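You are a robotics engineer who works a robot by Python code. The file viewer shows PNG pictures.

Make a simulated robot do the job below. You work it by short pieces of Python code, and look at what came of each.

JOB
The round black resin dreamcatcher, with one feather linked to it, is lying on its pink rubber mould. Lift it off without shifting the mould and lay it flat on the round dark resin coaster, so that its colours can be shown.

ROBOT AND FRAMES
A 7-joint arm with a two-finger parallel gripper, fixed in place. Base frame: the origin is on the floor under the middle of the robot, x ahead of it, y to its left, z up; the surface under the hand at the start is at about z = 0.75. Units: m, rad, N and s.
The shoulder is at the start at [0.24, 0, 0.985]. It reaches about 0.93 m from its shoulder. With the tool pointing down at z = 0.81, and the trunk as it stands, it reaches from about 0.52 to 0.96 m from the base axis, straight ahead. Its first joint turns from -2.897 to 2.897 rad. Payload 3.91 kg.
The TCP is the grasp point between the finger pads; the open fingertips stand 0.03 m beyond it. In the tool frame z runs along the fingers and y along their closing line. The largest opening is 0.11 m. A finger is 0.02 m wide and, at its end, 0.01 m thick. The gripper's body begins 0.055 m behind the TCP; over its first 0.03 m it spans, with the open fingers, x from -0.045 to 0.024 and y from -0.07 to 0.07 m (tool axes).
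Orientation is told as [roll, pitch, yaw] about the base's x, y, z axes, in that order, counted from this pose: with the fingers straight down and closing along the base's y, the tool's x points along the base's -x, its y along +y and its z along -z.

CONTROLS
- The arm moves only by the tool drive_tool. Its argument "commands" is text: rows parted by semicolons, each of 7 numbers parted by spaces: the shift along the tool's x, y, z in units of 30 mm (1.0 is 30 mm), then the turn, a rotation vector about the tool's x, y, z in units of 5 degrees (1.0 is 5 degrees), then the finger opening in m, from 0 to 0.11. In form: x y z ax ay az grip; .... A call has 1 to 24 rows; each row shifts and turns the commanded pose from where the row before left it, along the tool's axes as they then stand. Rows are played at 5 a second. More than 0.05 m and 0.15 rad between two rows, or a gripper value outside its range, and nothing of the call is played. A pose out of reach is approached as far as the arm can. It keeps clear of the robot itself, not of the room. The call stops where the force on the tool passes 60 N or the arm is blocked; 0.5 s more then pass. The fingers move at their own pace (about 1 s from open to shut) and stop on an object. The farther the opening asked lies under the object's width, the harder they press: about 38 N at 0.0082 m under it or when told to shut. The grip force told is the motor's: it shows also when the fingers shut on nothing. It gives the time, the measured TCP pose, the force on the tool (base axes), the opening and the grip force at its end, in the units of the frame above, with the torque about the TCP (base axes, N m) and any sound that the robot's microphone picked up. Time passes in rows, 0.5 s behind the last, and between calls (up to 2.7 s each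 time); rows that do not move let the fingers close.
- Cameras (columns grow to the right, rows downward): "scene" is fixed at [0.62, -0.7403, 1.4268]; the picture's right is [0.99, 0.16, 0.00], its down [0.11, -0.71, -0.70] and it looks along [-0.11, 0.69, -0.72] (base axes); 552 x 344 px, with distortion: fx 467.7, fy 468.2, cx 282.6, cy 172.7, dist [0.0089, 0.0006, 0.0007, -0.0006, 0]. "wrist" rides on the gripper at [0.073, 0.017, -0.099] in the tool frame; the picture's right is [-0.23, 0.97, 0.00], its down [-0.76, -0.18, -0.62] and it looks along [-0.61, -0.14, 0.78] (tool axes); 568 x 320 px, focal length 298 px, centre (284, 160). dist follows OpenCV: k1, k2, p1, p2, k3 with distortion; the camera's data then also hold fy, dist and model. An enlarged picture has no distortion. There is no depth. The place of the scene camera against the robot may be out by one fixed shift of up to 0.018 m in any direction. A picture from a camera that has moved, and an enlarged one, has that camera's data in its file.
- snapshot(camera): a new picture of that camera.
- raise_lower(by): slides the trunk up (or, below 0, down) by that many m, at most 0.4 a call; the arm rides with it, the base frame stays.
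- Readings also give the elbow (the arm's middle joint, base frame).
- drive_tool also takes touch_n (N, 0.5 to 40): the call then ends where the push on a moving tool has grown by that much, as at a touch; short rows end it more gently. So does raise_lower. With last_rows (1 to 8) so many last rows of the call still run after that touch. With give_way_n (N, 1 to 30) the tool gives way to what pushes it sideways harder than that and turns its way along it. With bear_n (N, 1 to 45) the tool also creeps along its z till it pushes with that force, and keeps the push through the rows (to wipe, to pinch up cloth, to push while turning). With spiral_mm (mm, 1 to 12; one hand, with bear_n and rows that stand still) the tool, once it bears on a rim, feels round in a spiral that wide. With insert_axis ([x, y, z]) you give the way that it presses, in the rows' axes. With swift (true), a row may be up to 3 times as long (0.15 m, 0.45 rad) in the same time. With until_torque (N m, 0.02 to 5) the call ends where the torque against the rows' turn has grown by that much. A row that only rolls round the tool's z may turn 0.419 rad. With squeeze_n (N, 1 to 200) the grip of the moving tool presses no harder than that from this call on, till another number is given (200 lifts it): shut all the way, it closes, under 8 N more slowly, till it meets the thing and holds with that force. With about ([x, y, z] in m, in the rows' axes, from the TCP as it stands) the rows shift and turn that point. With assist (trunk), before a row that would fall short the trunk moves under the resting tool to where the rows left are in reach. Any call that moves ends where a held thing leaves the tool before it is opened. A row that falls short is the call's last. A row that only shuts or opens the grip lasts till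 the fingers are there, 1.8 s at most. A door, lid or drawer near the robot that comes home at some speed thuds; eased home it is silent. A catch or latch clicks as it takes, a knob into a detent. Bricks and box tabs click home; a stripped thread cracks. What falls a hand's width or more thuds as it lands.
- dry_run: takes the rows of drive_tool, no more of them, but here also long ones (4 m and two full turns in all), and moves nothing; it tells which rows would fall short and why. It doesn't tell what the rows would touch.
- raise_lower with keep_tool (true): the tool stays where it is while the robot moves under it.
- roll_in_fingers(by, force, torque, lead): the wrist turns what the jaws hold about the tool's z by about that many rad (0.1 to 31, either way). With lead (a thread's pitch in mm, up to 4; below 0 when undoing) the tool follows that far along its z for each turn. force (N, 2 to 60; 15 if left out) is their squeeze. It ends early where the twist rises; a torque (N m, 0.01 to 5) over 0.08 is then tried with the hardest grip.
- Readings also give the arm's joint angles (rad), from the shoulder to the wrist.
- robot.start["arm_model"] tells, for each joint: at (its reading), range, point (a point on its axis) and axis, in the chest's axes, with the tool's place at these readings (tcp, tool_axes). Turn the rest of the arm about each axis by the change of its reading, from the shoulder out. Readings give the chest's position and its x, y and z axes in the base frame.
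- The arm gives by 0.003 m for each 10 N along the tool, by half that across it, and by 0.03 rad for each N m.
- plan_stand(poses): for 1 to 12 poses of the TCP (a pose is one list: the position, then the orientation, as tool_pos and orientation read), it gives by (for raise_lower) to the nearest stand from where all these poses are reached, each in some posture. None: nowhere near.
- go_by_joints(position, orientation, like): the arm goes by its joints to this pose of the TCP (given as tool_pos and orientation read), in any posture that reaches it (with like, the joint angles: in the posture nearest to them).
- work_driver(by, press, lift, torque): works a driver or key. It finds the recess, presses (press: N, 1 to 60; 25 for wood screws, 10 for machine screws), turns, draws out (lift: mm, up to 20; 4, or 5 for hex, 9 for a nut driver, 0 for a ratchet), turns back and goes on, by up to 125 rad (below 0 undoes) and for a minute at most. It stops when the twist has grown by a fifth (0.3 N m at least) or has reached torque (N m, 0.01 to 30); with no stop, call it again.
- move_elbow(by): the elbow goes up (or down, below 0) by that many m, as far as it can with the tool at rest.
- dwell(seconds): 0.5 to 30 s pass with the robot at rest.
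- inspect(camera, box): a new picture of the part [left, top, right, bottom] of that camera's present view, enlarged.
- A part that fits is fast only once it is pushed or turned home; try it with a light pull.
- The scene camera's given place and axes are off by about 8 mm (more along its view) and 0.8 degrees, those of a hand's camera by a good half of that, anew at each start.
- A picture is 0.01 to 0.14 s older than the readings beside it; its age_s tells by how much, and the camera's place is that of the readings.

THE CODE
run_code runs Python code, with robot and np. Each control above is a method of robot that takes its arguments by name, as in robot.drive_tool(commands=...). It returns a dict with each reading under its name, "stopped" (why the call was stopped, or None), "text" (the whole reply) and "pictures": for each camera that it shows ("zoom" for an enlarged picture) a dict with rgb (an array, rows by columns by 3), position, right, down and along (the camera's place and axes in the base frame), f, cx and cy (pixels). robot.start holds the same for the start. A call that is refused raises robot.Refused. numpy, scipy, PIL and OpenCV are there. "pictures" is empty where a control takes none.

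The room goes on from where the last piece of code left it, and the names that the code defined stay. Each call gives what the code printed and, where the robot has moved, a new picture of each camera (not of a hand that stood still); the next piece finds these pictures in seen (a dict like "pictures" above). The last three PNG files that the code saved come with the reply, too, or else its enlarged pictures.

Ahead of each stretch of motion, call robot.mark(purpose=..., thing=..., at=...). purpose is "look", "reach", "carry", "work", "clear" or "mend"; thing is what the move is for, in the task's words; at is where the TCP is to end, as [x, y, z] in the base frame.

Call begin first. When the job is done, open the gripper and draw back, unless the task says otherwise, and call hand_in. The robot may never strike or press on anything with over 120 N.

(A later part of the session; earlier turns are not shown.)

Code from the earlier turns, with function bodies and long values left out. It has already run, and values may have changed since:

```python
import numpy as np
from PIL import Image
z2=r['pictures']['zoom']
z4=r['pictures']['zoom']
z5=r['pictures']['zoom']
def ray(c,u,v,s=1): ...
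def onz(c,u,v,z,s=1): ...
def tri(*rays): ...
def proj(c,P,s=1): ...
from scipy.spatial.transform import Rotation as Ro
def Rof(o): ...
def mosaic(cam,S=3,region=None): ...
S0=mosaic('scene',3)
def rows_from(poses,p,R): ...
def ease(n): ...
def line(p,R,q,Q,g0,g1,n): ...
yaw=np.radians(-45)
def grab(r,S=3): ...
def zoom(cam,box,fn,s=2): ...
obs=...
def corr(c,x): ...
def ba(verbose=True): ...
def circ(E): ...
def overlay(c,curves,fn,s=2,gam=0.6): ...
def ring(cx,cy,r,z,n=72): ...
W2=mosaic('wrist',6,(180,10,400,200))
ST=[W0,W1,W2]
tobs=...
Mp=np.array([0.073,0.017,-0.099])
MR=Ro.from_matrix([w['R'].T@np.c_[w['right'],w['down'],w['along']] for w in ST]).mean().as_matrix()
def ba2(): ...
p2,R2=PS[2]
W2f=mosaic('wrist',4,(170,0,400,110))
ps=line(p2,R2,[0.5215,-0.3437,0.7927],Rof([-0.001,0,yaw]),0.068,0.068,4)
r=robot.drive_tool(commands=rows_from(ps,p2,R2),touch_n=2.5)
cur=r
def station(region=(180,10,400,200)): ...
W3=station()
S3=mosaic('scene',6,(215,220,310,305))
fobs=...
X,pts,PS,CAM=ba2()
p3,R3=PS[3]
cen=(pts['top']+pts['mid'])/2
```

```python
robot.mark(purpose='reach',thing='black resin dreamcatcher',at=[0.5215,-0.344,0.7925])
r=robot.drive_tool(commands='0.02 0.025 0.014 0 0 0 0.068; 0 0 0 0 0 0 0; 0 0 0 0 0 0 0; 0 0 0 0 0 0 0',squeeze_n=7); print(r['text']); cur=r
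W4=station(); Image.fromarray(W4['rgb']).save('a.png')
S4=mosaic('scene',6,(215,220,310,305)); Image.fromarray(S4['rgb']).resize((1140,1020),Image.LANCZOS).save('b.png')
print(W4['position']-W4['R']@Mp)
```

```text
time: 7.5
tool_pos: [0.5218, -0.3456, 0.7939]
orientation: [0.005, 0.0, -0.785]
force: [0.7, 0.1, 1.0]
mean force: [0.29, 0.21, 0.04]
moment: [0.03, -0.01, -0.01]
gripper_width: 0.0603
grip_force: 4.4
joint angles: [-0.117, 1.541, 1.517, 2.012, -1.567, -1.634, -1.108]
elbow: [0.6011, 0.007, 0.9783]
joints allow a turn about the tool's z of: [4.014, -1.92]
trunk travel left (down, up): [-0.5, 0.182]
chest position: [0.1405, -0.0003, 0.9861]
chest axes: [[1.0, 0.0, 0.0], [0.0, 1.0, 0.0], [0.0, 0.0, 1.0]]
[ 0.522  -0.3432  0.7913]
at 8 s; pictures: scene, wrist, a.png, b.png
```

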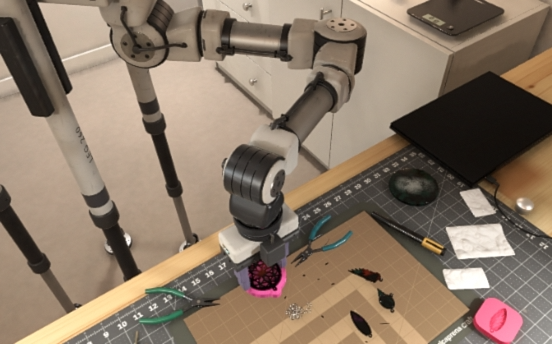

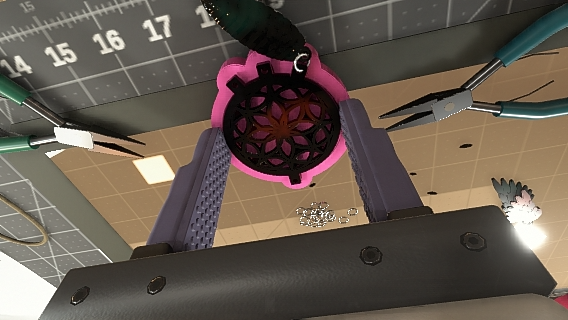

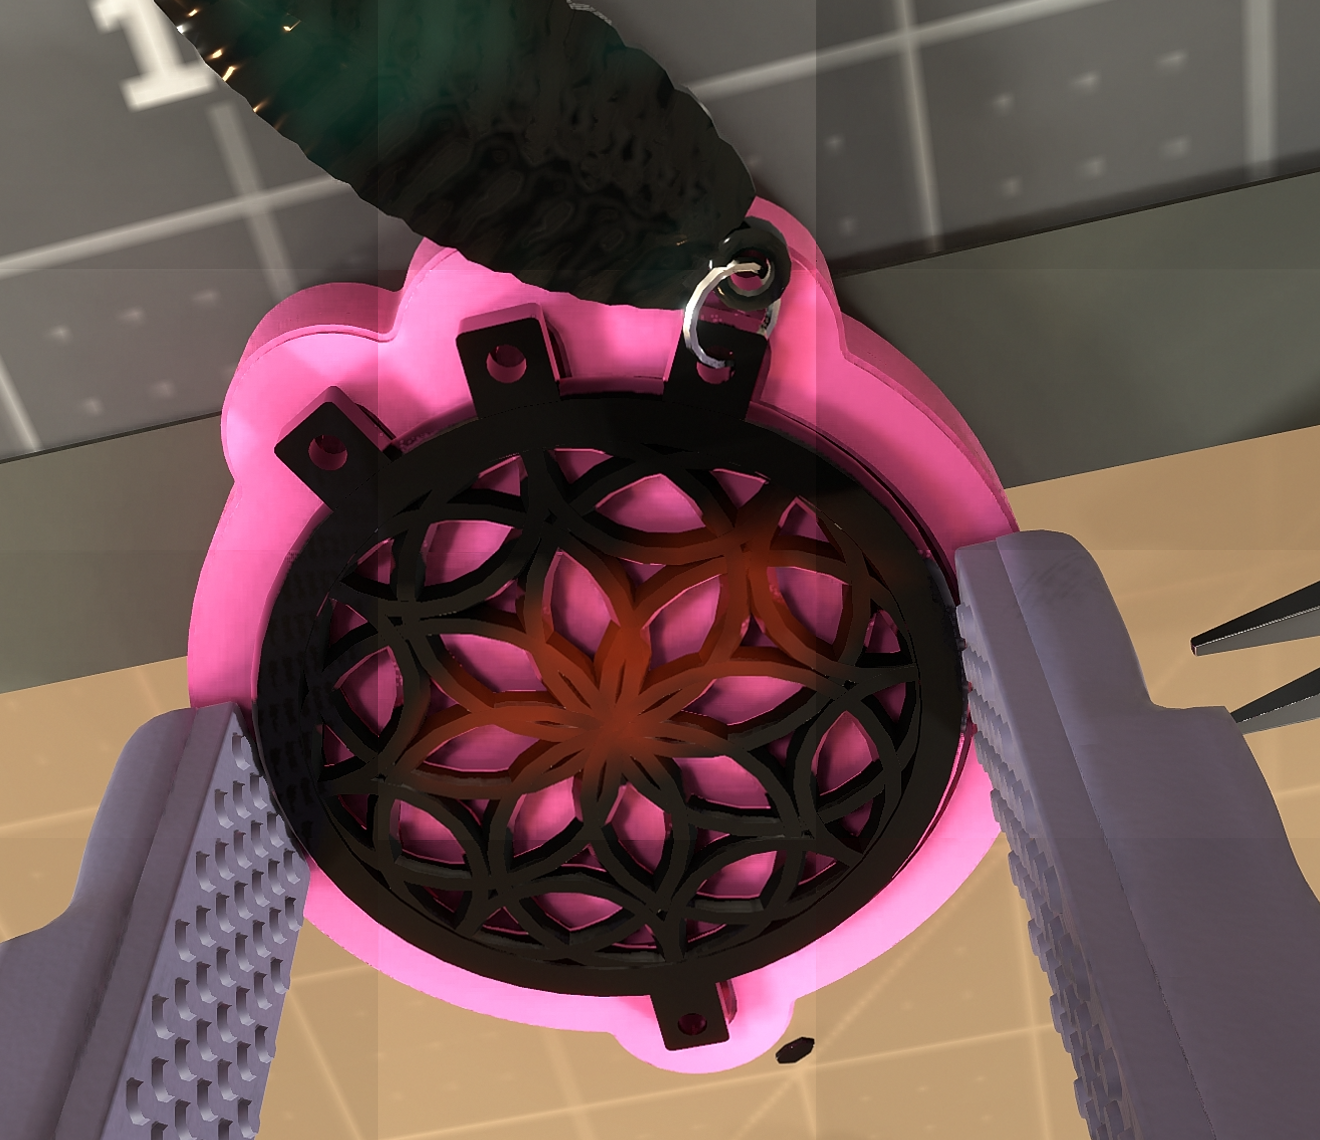

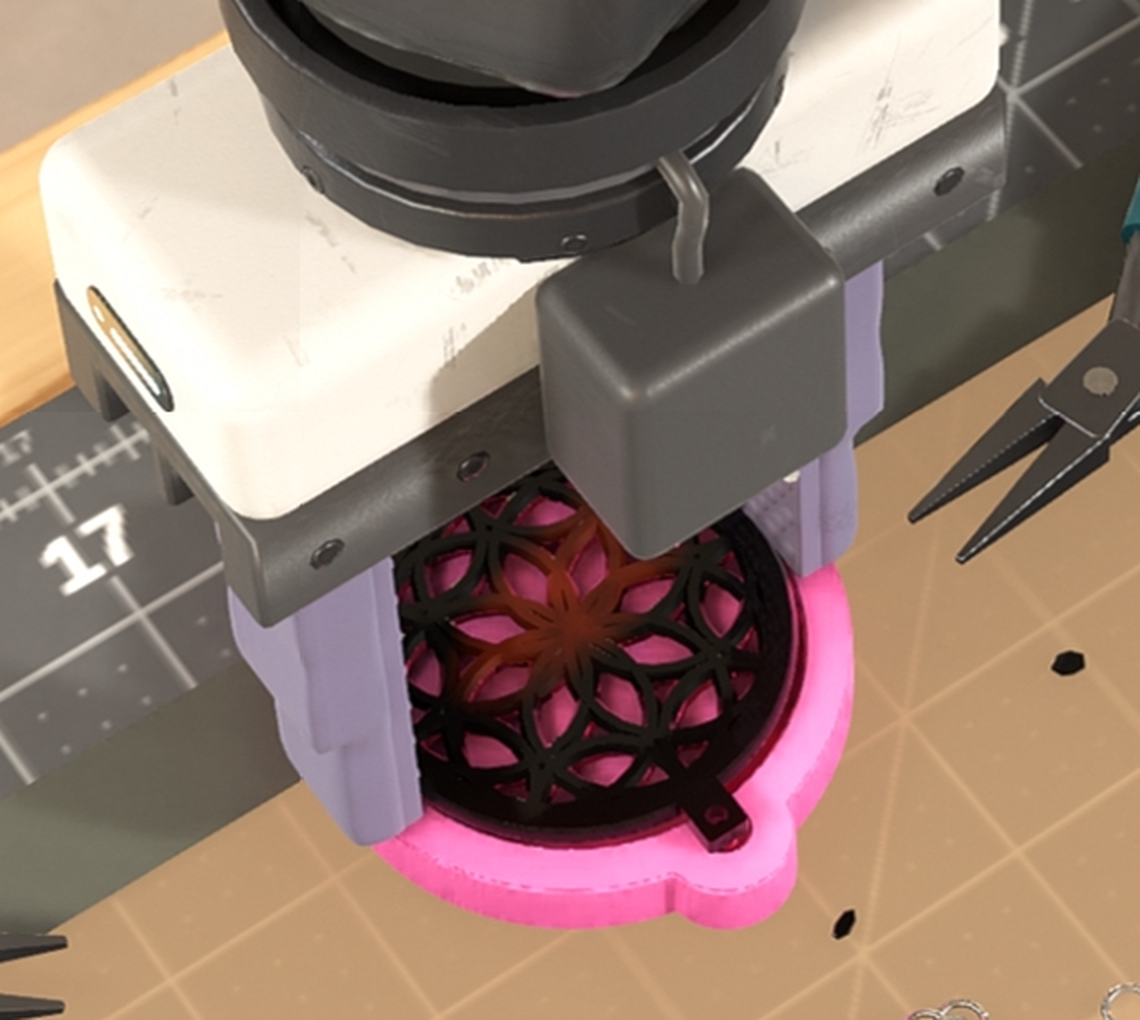

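```python
p=np.array([0.5218,-0.3444,0.7928]);R=Rof(cur['orientation'])
tgt=p+[0,0,0.075]
robot.mark(purpose='carry',thing='black resin dreamcatcher',at=list(map(float,tgt)))
ps=[(p+[0,0,dz],R,0.0) for dz in (0.001,0.004,0.009,0.017,0.027,0.039,0.051,0.062,0.07,0.075)]
r=robot.drive_tool(commands=rows_from(ps,p,R),squeeze_n=10); print(r['text']); cur=r
W5=station(); Image.fromarray(W5['rgb']).save('a.png')
S5=mosaic('scene',6,(205,195,320,310)); Image.fromarray(S5['rgb']).resize((1380,1380),Image.LANCZOS).save('b.png')
print(W5['position']-W5['R']@Mp)
```

```text
time: 9.8
tool_pos: [0.5212, -0.3448, 0.868]
orientation: [0.005, 0.0, -0.785]
force: [0.0, 0.5, -0.4]
moment: [0.01, 0.0, -0.01]
gripper_width: 0.06
grip_force: 10.3
joint angles: [-0.106, 1.641, 1.375, 1.981, -1.712, -1.723, -1.107]
elbow: [0.5988, 0.0023, 1.0141]
joints allow a turn about the tool's z of: [4.014, -1.92]
trunk travel left (down, up): [-0.5, 0.182]
chest position: [0.1408, 0.0004, 0.9815]
chest axes: [[1.0, 0.0, 0.0], [0.0, 1.0, 0.0], [0.0, 0.0, 1.0]]
[ 0.5213 -0.3426  0.8673]
at 10 s; pictures: scene, wrist, a.png, b.png
```

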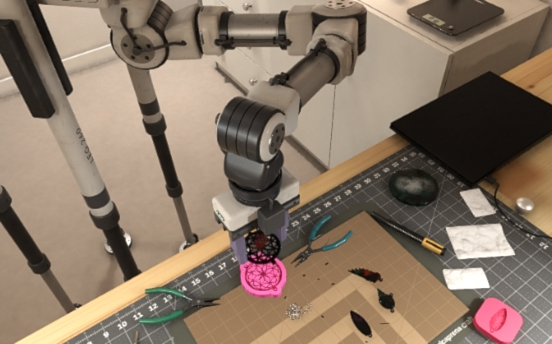

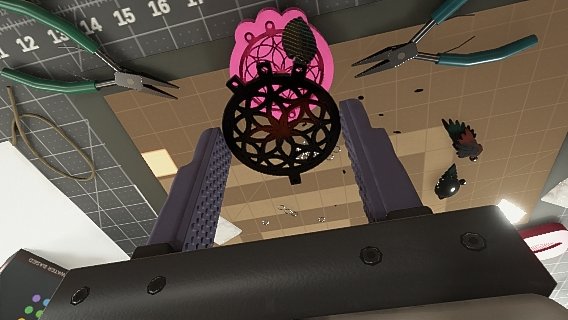

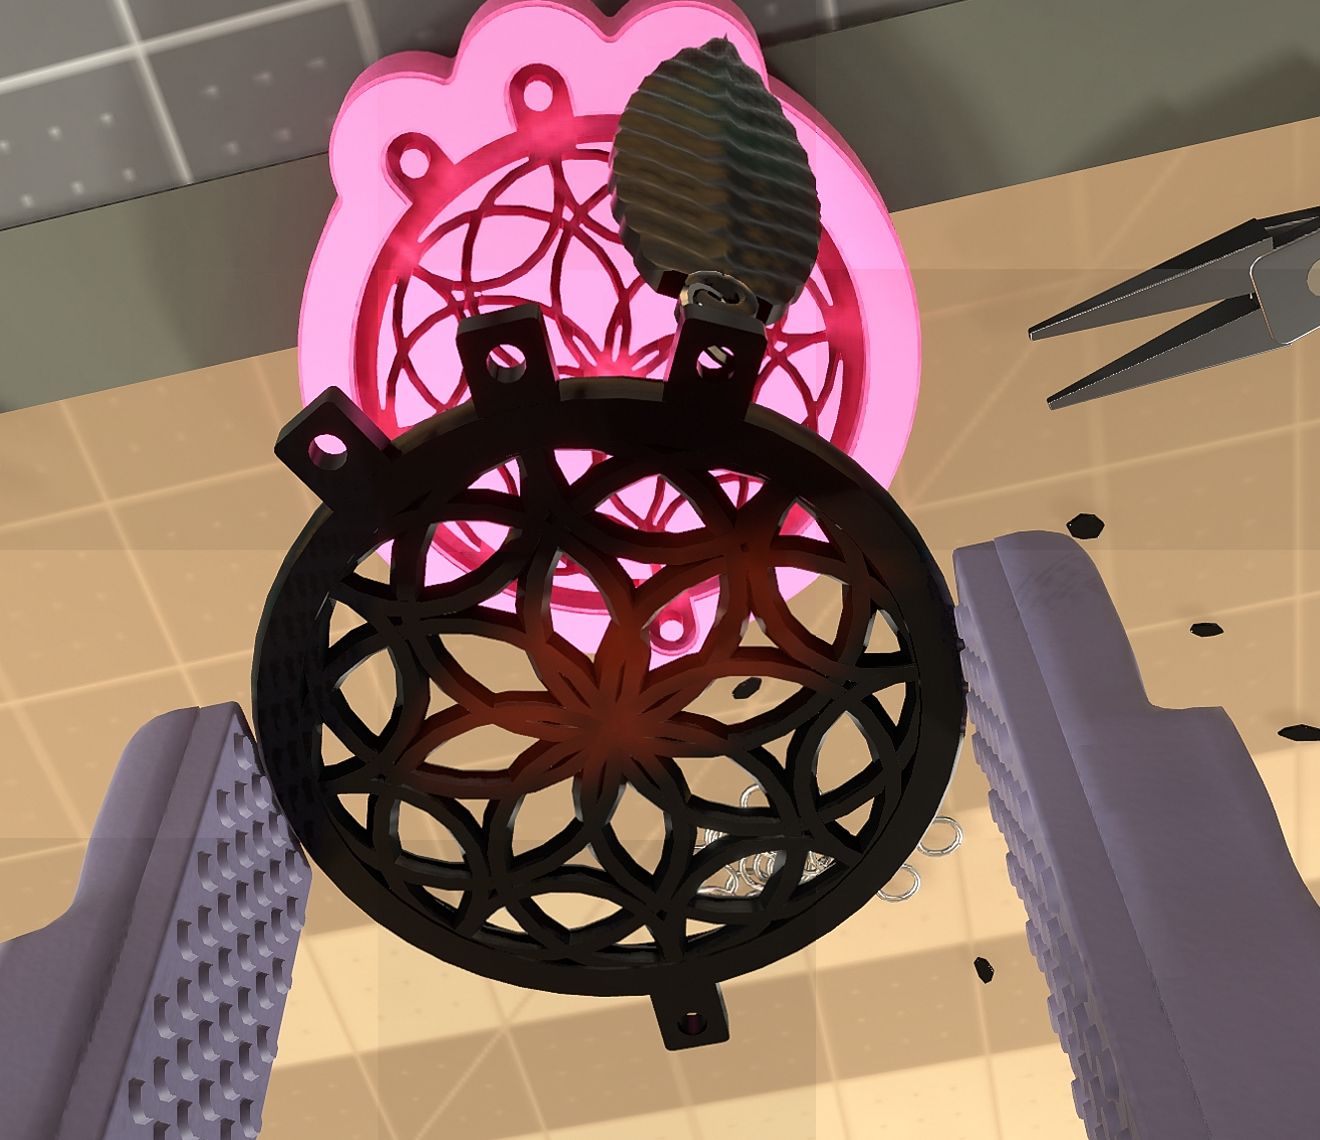

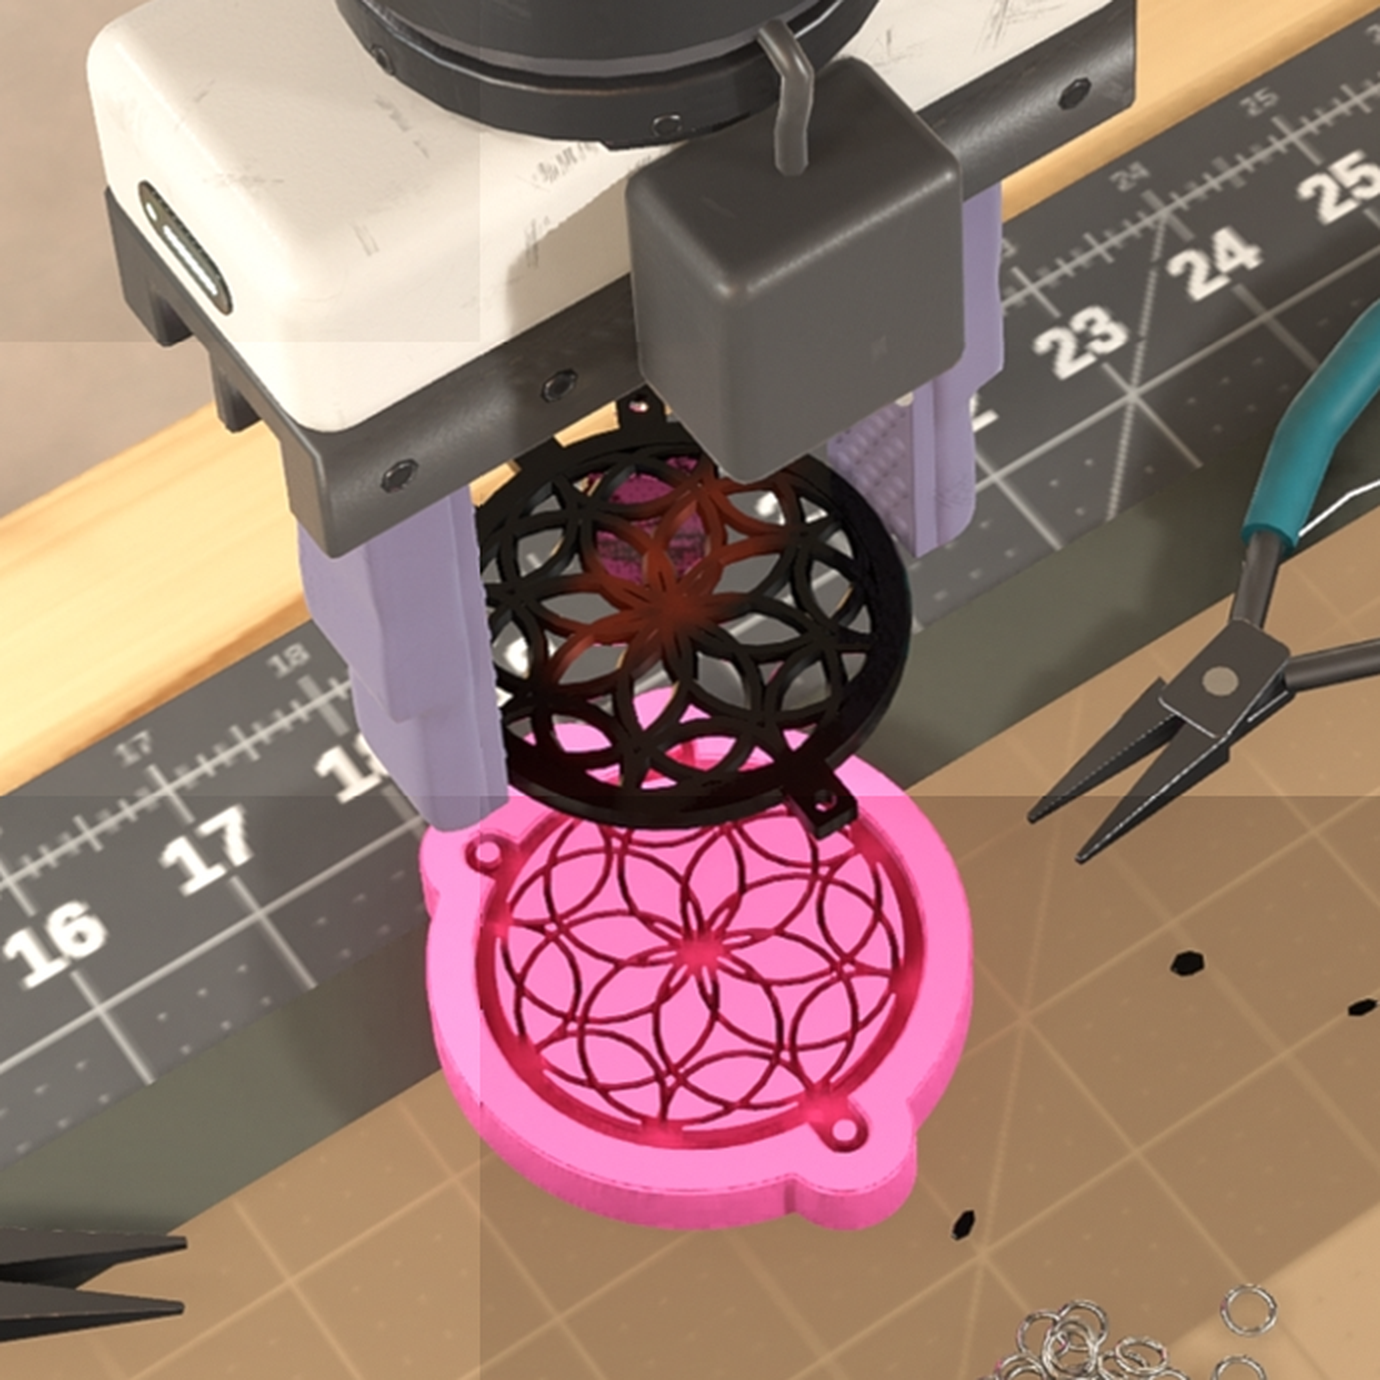

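```python
def toolcam(w):
    d=dict(w); d['position']=Mp+X[:3]; A=Ro.from_rotvec(X[3:6]).as_matrix()@MR; d['right'],d['down'],d['along']=A.T; return d
tc=toolcam(W5)
for n,uv in {'top':(692,1022),'left':(327,449),'mid':(505,362),'right':(715,363),'cen':(614,723)}.items(): print(n,onz(tc,*uv,0.028))
for z in (0.075,0.08,0.085,0.09): print('tip',onz(tc,725,38,z))
print('sides',onz(tc,611,165,0.055),onz(tc,821,215,0.055))
print('feather len',onz(CAM(z4),198,97,0.765,2),onz(CAM(z4),530,112,0.765,2))
c=CAM(z2)
top=[(438,490),(462,400),(520,335),(600,288),(700,268),(800,270),(900,292),(1000,335),(1100,408),(1165,495),(1187,590),(1150,695),(1020,782),(750,790),(600,727),(505,640)]
bot=[(480,650),(540,718),(620,772),(720,815),(850,837),(950,828),(1050,790)]
for z in (0.756,0.758,0.76): print(z,circ(np.array([onz(c,u,v,z,3)[:2] for u,v in top])))
print('bot',circ(np.array([onz(c,u,v,0.7515,3)[:2] for u,v in bot])))
for n,uv in {'g30':(190,517),'g31':(331,435),'g32':(476,356),'g34':(738,191),'g35':(866,116),'matedge':(0,340),'matedge2':(597,0),'lap':(890,5),'lap2':(1610,535)}.items(): print(n,onz(c,*uv,0.7515,3))
for uv in [(1000,500),(1180,402)]: print('table edge',onz(CAM(S0),*uv,0.75))
```

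```text
top [-0.0344 -0.0003  0.028 ]
left [ 0.0307 -0.0153  0.028 ]
mid [ 0.0342 -0.      0.028 ]
right [0.0304 0.0153 0.028 ]
cen [0.0011 0.0004 0.028 ]
tip [0.0415 0.0207 0.075 ]
tip [0.0404 0.0207 0.08  ]
tip [0.0392 0.0207 0.085 ]
tip [0.0381 0.0207 0.09  ]
sides [0.0387 0.0092 0.055 ] [0.0304 0.0258 0.055 ]
feather len [ 0.4619 -0.3099  0.765 ] [ 0.5098 -0.3051  0.765 ]
0.756 (array([ 0.7715, -0.1021,  0.0474]), np.float64(0.0006053352680798763))
0.758 (array([ 0.771 , -0.104 ,  0.0472]), np.float64(0.0006035386991588912))
0.76 (array([ 0.7706, -0.1059,  0.0471]), np.float64(0.0006017421302473985))
bot (array([ 0.7707, -0.1051,  0.0457]), np.float64(0.00025561143620651816))
g30 [ 0.6923 -0.1082  0.7515]
g31 [ 0.7104 -0.0906  0.7515]
g32 [ 0.7293 -0.0731  0.7515]
g34 [ 0.7646 -0.036   0.7515]
g35 [ 0.7824 -0.0185  0.7515]
matedge [ 0.6661 -0.0796  0.7515]
matedge2 [ 0.7459 -0.0003  0.7515]
lap [0.7865 0.0047 0.7515]
lap2 [ 0.8754 -0.0837  0.7515]
table edge [ 0.6137 -0.069   0.75  ]
table edge [0.734 0.05  0.75 ]
at 10 s; pictures: none, as the robot has not moved
```

```python
p=np.array([0.5213,-0.3438,0.8677]);R=Rof(cur['orientation'])
CC=np.array([0.771,-0.105]); u=np.array([np.cos(np.radians(108)),np.sin(np.radians(108))])
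tgt=np.r_[CC+0.048*u,0.853]
robot.mark(purpose='carry',thing='black resin dreamcatcher',at=[0.771,-0.105,0.7895])
ps=line(p,R,tgt,Rof([0.003,0,yaw]),0,0,17)
for (q,_,_),s in zip(ps,ease(17)): q[2]=p[2]+(tgt[2]-p[2])*s**4+0.008*np.sin(np.pi*s)
r=robot.drive_tool(commands=rows_from(ps,p,R)); print(r['text']); cur=r
W6=station((170,0,410,220)); Image.fromarray(W6['rgb']).save('a.png')
S6=mosaic('scene',6,(355,100,470,215)); Image.fromarray(S6['rgb']).resize((1380,1380),Image.LANCZOS).save('b.png')
print(W6['position']-W6['R']@Mp)
```

```text
time: 13.6
tool_pos: [0.7506, -0.0646, 0.8558]
orientation: [0.002, -0.003, -0.787]
force: [-0.8, 0.0, 0.0]
moment: [-0.01, 0.02, -0.01]
gripper_width: 0.0484
grip_force: 0.0
joint angles: [-0.737, 1.606, 1.41, 1.735, -1.628, -1.719, -0.218]
elbow: [0.5303, 0.2136, 1.003]
joints allow a turn about the tool's z of: [3.142, -2.793]
trunk travel left (down, up): [-0.5, 0.182]
chest position: [0.1392, 0.0014, 0.9848]
chest axes: [[1.0, 0.0, 0.0], [0.0, 1.0, 0.0], [0.0, 0.0, 1.0]]
stopped in row 16: the held thing left the tool; the commanded pose is now the measured one
[ 0.7506 -0.0646  0.8548]
at 16 s; pictures: scene, wrist, a.png, b.png
```

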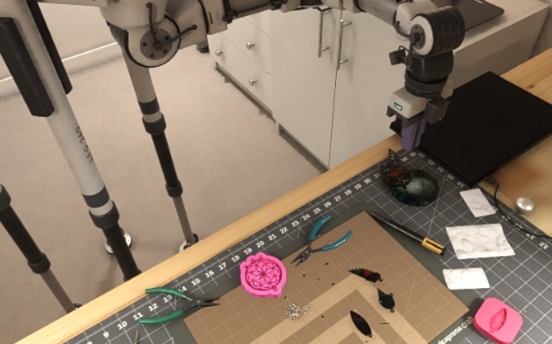

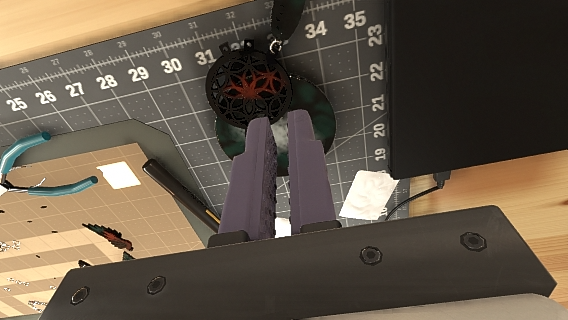

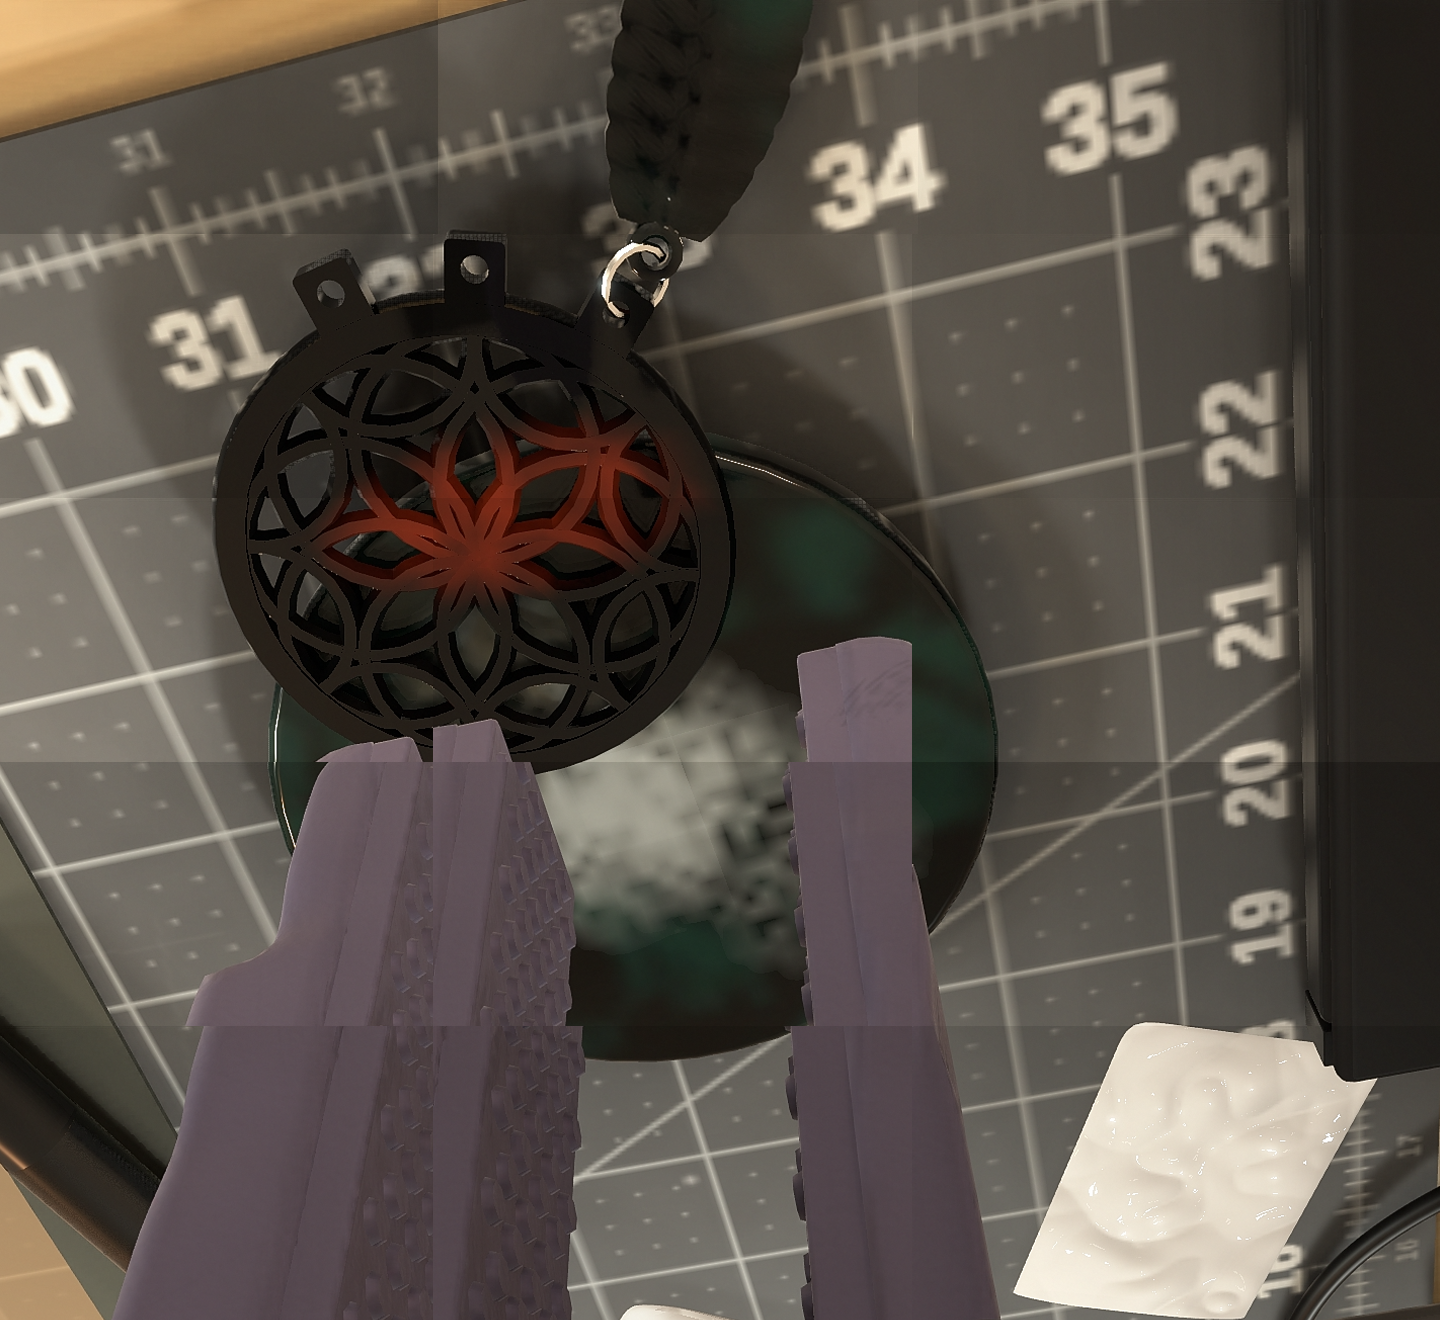

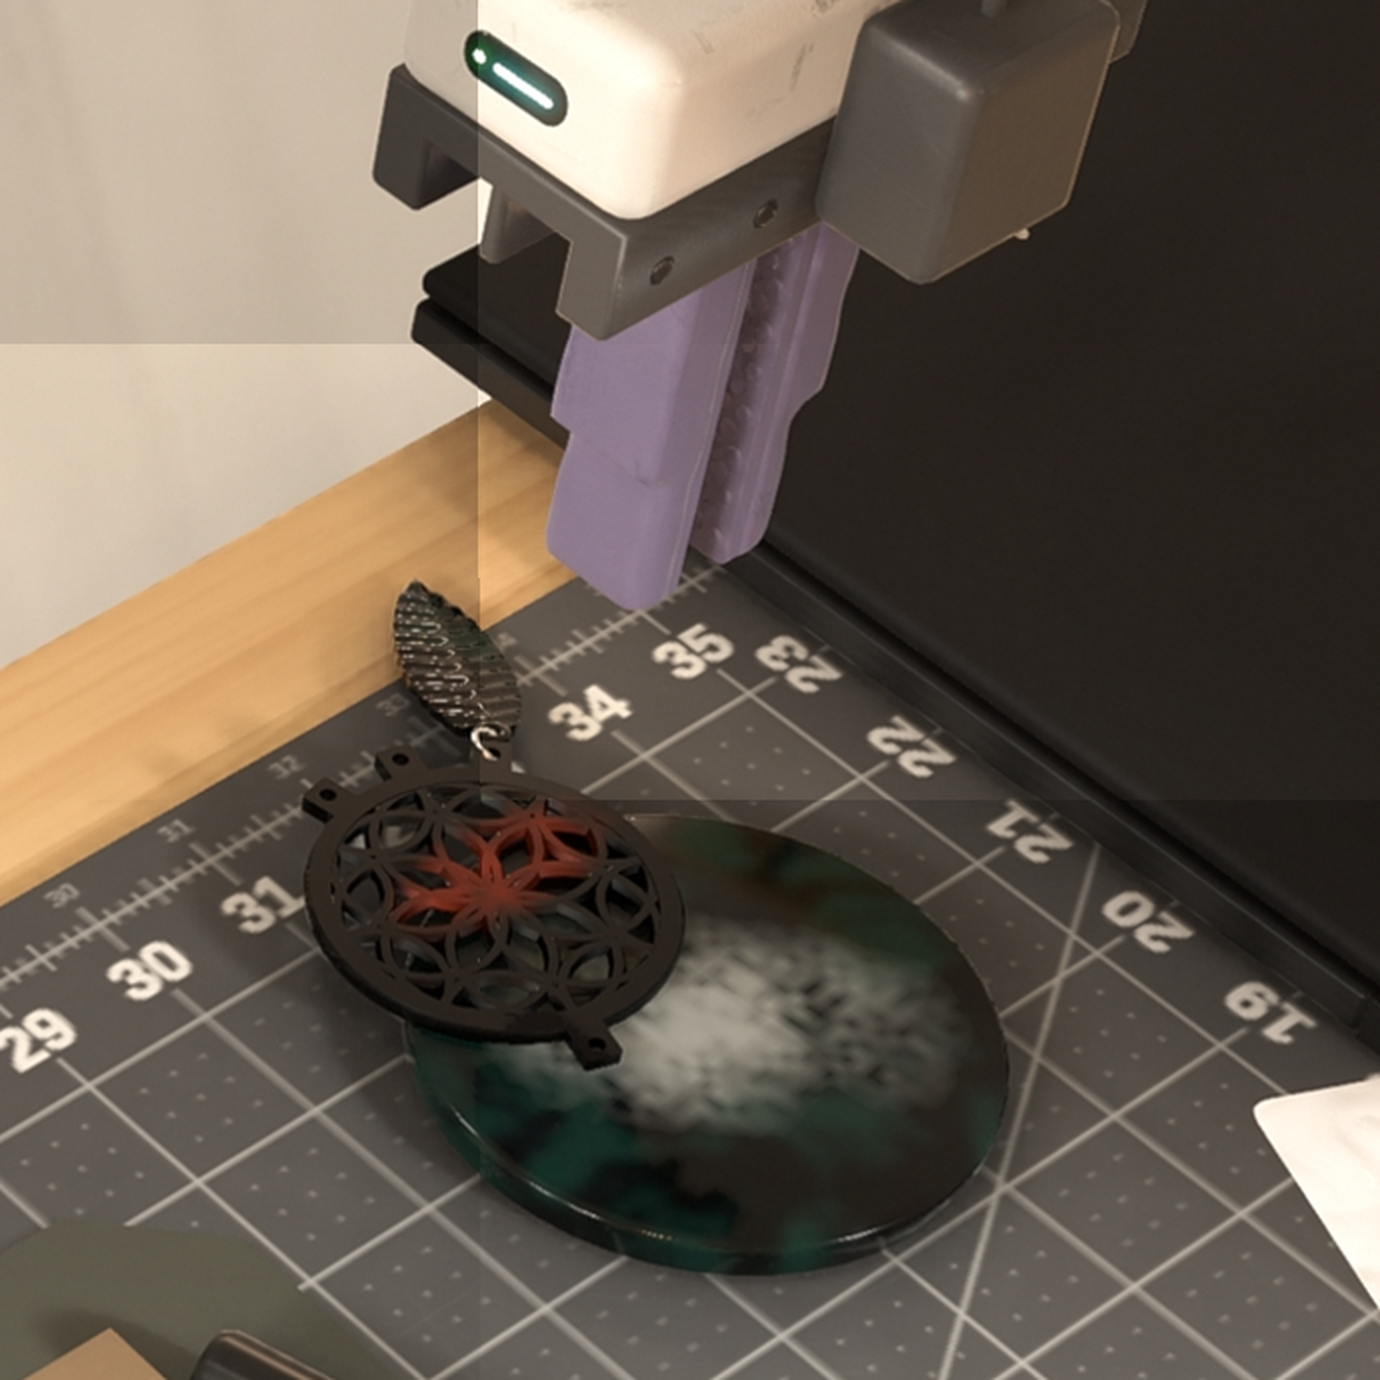

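```python
W6['st']=4; ST.append(W6)
obs['left2']=[(W6,330,293,1),(S6,327,794,2)]
obs['mid2']=[(W6,474,267,1),(S6,399,760,2)]
obs['cen2']=[(W6,474,562,1),(S6,492,895,2)]
obs['g34']=[(W6,899,296,1),(S6,646,755,2),(z2,738,191,3)]
obs['g35']=[(W6,1123,240,1),(S6,747,694,2),(z2,866,116,3)]
obs['g30']=[(W6,64,497,1),(S6,205,1019,2),(z2,190,517,3)]
obs['g3522']=[(W6,1139,458,1),(S6,860,777,2)]
obs['g3521']=[(W6,1153,643,1),(S6,977,864,2)]
X,pts,PS,CAM=ba2()
for n in ('top','dot','left2','mid2','cen2','g34','g35','g30','g3522','g3521'): print(n,pts[n])
W7=station((190,15,350,190)); W7['st']=4
S7=mosaic('scene',6,(372,143,447,213))
overlay(W7,[],'a.png',1,0.6); overlay(S7,[],'b.png',3,0.6)
```

```text
cal [ 0.0094  0.0026 -0.003  -0.0074  0.0024  0.0016  0.0077 -0.0041  0.0013
 -0.005   0.0107  0.0052 -0.0004  0.0012  0.0001] rms 0.5273435023932309 max 2.339742654836522
st 0 [ 0.3527 -0.4282  0.9479] [ 0.0004 -0.0005  0.0018] read [ 0.353  -0.428   0.9482] cam [ 0.3517 -0.4285  0.9476]
st 1 [ 0.5241 -0.3463  0.8486] [-0.0018 -0.0015 -0.7849] read [ 0.525  -0.3462  0.8482] cam [ 0.5236 -0.3456  0.849 ]
st 2 [ 0.5221 -0.3438  0.8036] [-0.0022 -0.0002 -0.7856] read [ 0.5227 -0.3452  0.8048] cam [ 0.5226 -0.3427  0.8028]
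st 3 [ 0.5212 -0.3448  0.793 ] [ 0.0047  0.0011 -0.7847] read [ 0.5212 -0.3456  0.792 ] cam [ 0.5214 -0.345   0.7931]
st 4 [ 0.7511 -0.0648  0.855 ] [ 0.0023 -0.0035 -0.7852] read [ 0.7506 -0.0646  0.8558] cam [ 0.7508 -0.0645  0.8548]
top [ 0.5457 -0.368   0.7652]
dot [ 0.563  -0.3743  0.7533]
left2 [ 0.709  -0.0648  0.7637]
mid2 [ 0.7208 -0.0545  0.7633]
cen2 [ 0.7362 -0.0843  0.7639]
g34 [ 0.7638 -0.0357  0.7528]
g35 [ 0.7814 -0.0178  0.7526]
g30 [ 0.6918 -0.108   0.7524]
g3522 [ 0.7993 -0.0362  0.7531]
g3521 [ 0.8173 -0.0542  0.7532]
at 16 s; pictures: a.png, b.png
```

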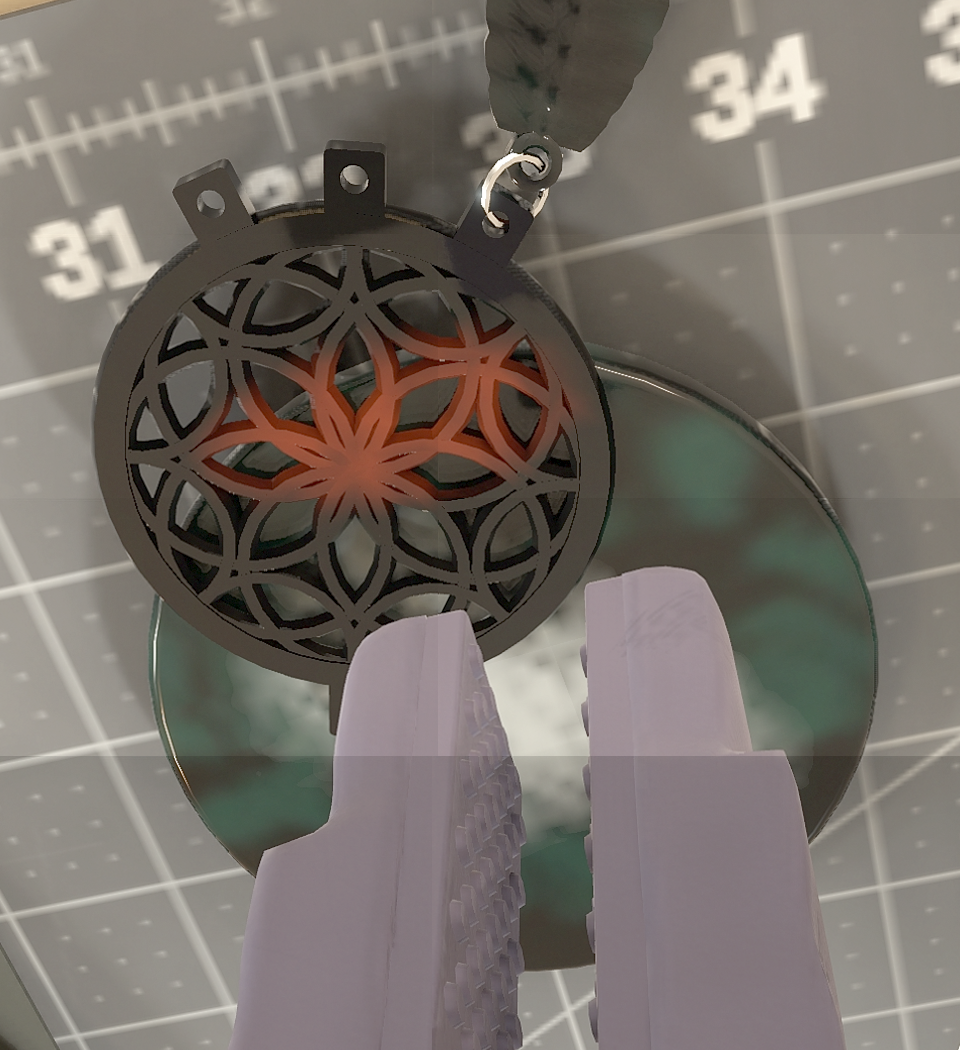

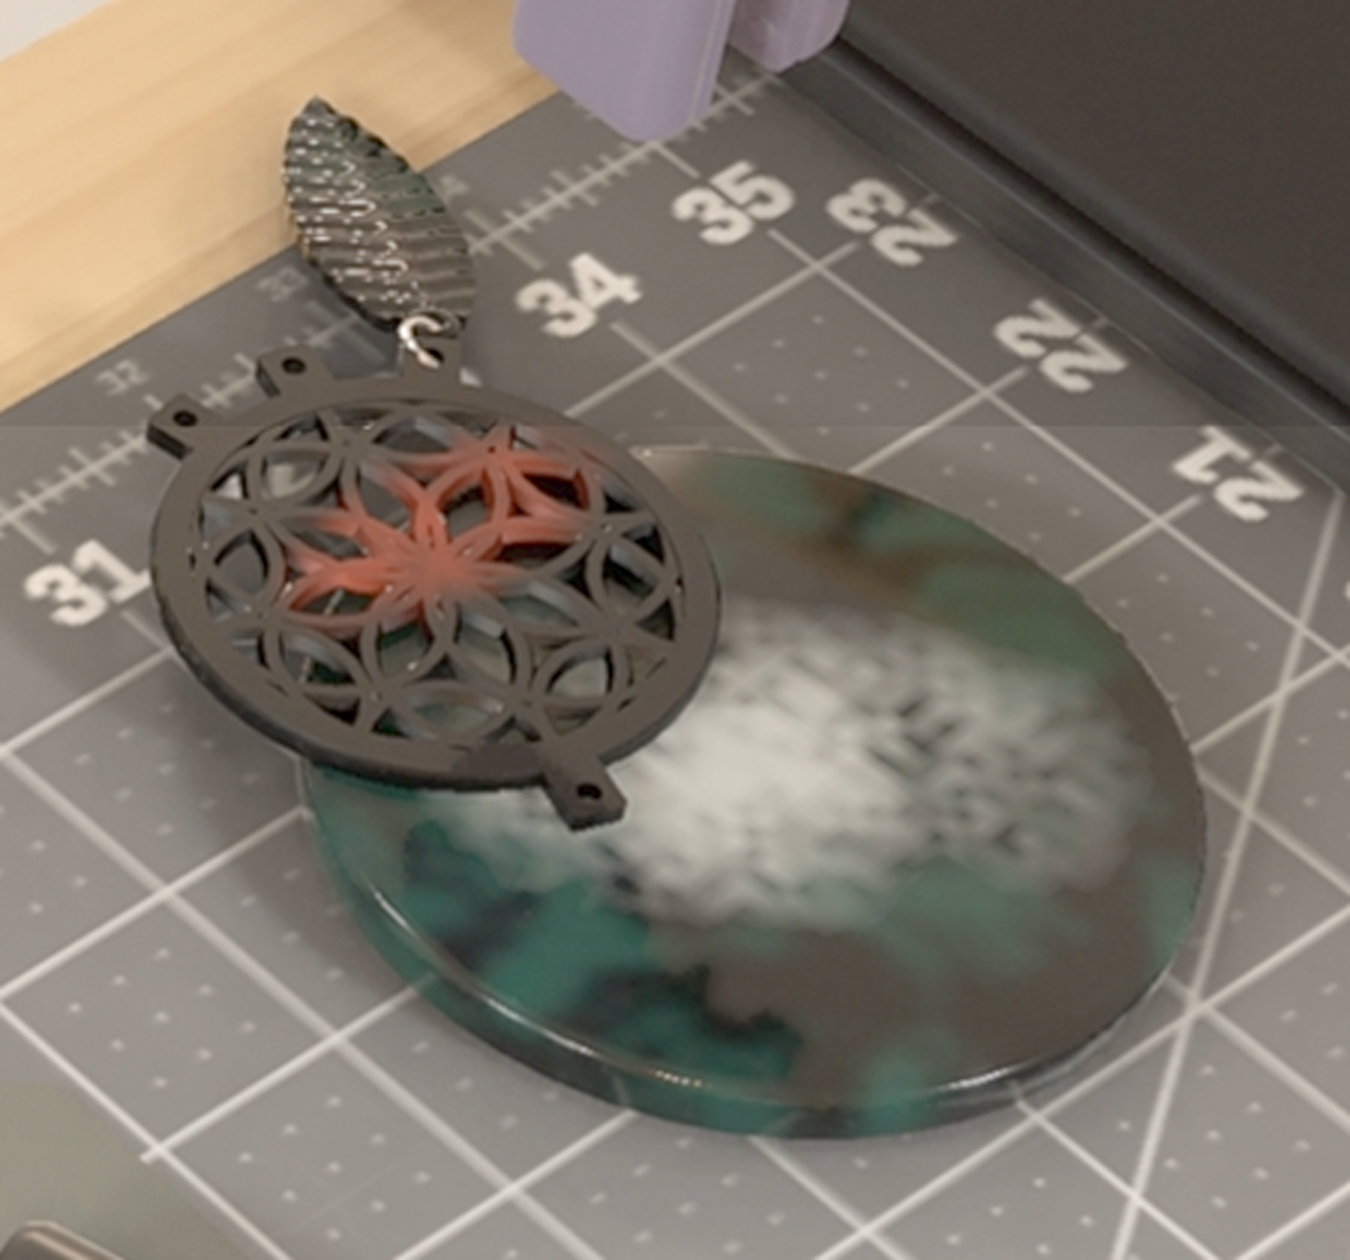

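```python
c=CAM(W7)
ce=[(153,660),(160,745),(192,815),(240,870),(560,969),(815,838),(865,745),(875,640),(830,520),(760,432),(630,370)]
cs=[(310,790),(380,905),(480,998),(680,1080),(980,1080),(1170,965),(1205,830),(1130,650),(980,525),(800,460),(660,450)]
for z in (0.759,0.760,0.761):
    print(z,circ(np.array([onz(c,*q,z)[:2] for q in ce])),circ(np.array([onz(CAM(S7),*q,z,3)[:2] for q in cs])),circ(np.array([onz(CAM(z2),*q,z,3)[:2] for q in top])))
de=[(97,450),(110,520),(155,595),(230,655),(310,682),(520,625),(580,550),(608,450)]
D,e=circ(np.array([onz(c,*q,0.7637)[:2] for q in de])); print(D,e, onz(CAM(S7),589,794,0.7637,3))
p4,R4=PS[4]
tgt=[0.7365,-0.085,0.802]
robot.mark(purpose='mend',thing='black resin dreamcatcher',at=[0.7365,-0.085,0.791])
ps=line(p4,R4,tgt,Rof([0,0,yaw]),0.07,0.07,8)
r=robot.drive_tool(commands=rows_from(ps,p4,R4)); print(r['text']); cur=r
W8=station((170,0,410,240)); overlay(W8,[],'a.png',1,0.65)
S8=mosaic('scene',6,(367,128,447,213)); overlay(S8,[],'b.png',2,0.7)
print(W8['position']-W8['R']@Mp)
```

```text
0.759 (array([ 0.7701, -0.105 ,  0.0477]), np.float64(0.0008580804326678085)) (array([ 0.7703, -0.1036,  0.0474]), np.float64(0.0006237966173266302)) (array([ 0.7702, -0.1035,  0.0473]), np.float64(0.0005805527541756297))
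0.76 (array([ 0.7697, -0.1044,  0.0475]), np.float64(0.0008537409479389135)) (array([ 0.7701, -0.1046,  0.0473]), np.float64(0.0006228643135601092)) (array([ 0.77  , -0.1044,  0.0472]), np.float64(0.0005796850811731966))
0.761 (array([ 0.7694, -0.1039,  0.0472]), np.float64(0.0008494014630727811)) (array([ 0.7699, -0.1055,  0.0473]), np.float64(0.0006219320099413242)) (array([ 0.7698, -0.1054,  0.0471]), np.float64(0.0005788174082272321))
[ 0.7357 -0.0847  0.0296] 0.0009089399500166358 [ 0.7524 -0.1152  0.7637]
time: 18.4
tool_pos: [0.7366, -0.0854, 0.8021]
orientation: [0.003, -0.003, -0.785]
force: [-0.5, -0.8, -1.0]
moment: [0.01, 0.0, -0.04]
gripper_width: 0.0698
grip_force: 0.0
joint angles: [-0.726, 1.538, 1.489, 1.799, -1.553, -1.656, -0.286]
elbow: [0.5327, 0.2118, 0.9759]
joints allow a turn about the tool's z of: [3.142, -2.793]
trunk travel left (down, up): [-0.5, 0.182]
chest position: [0.1393, 0.0014, 0.985]
chest axes: [[1.0, 0.0, -0.0001], [0.0, 1.0, 0.0], [0.0001, 0.0, 1.0]]
[ 0.7359 -0.0852  0.8021]
at 18 s; pictures: scene, wrist, a.png, b.png
```

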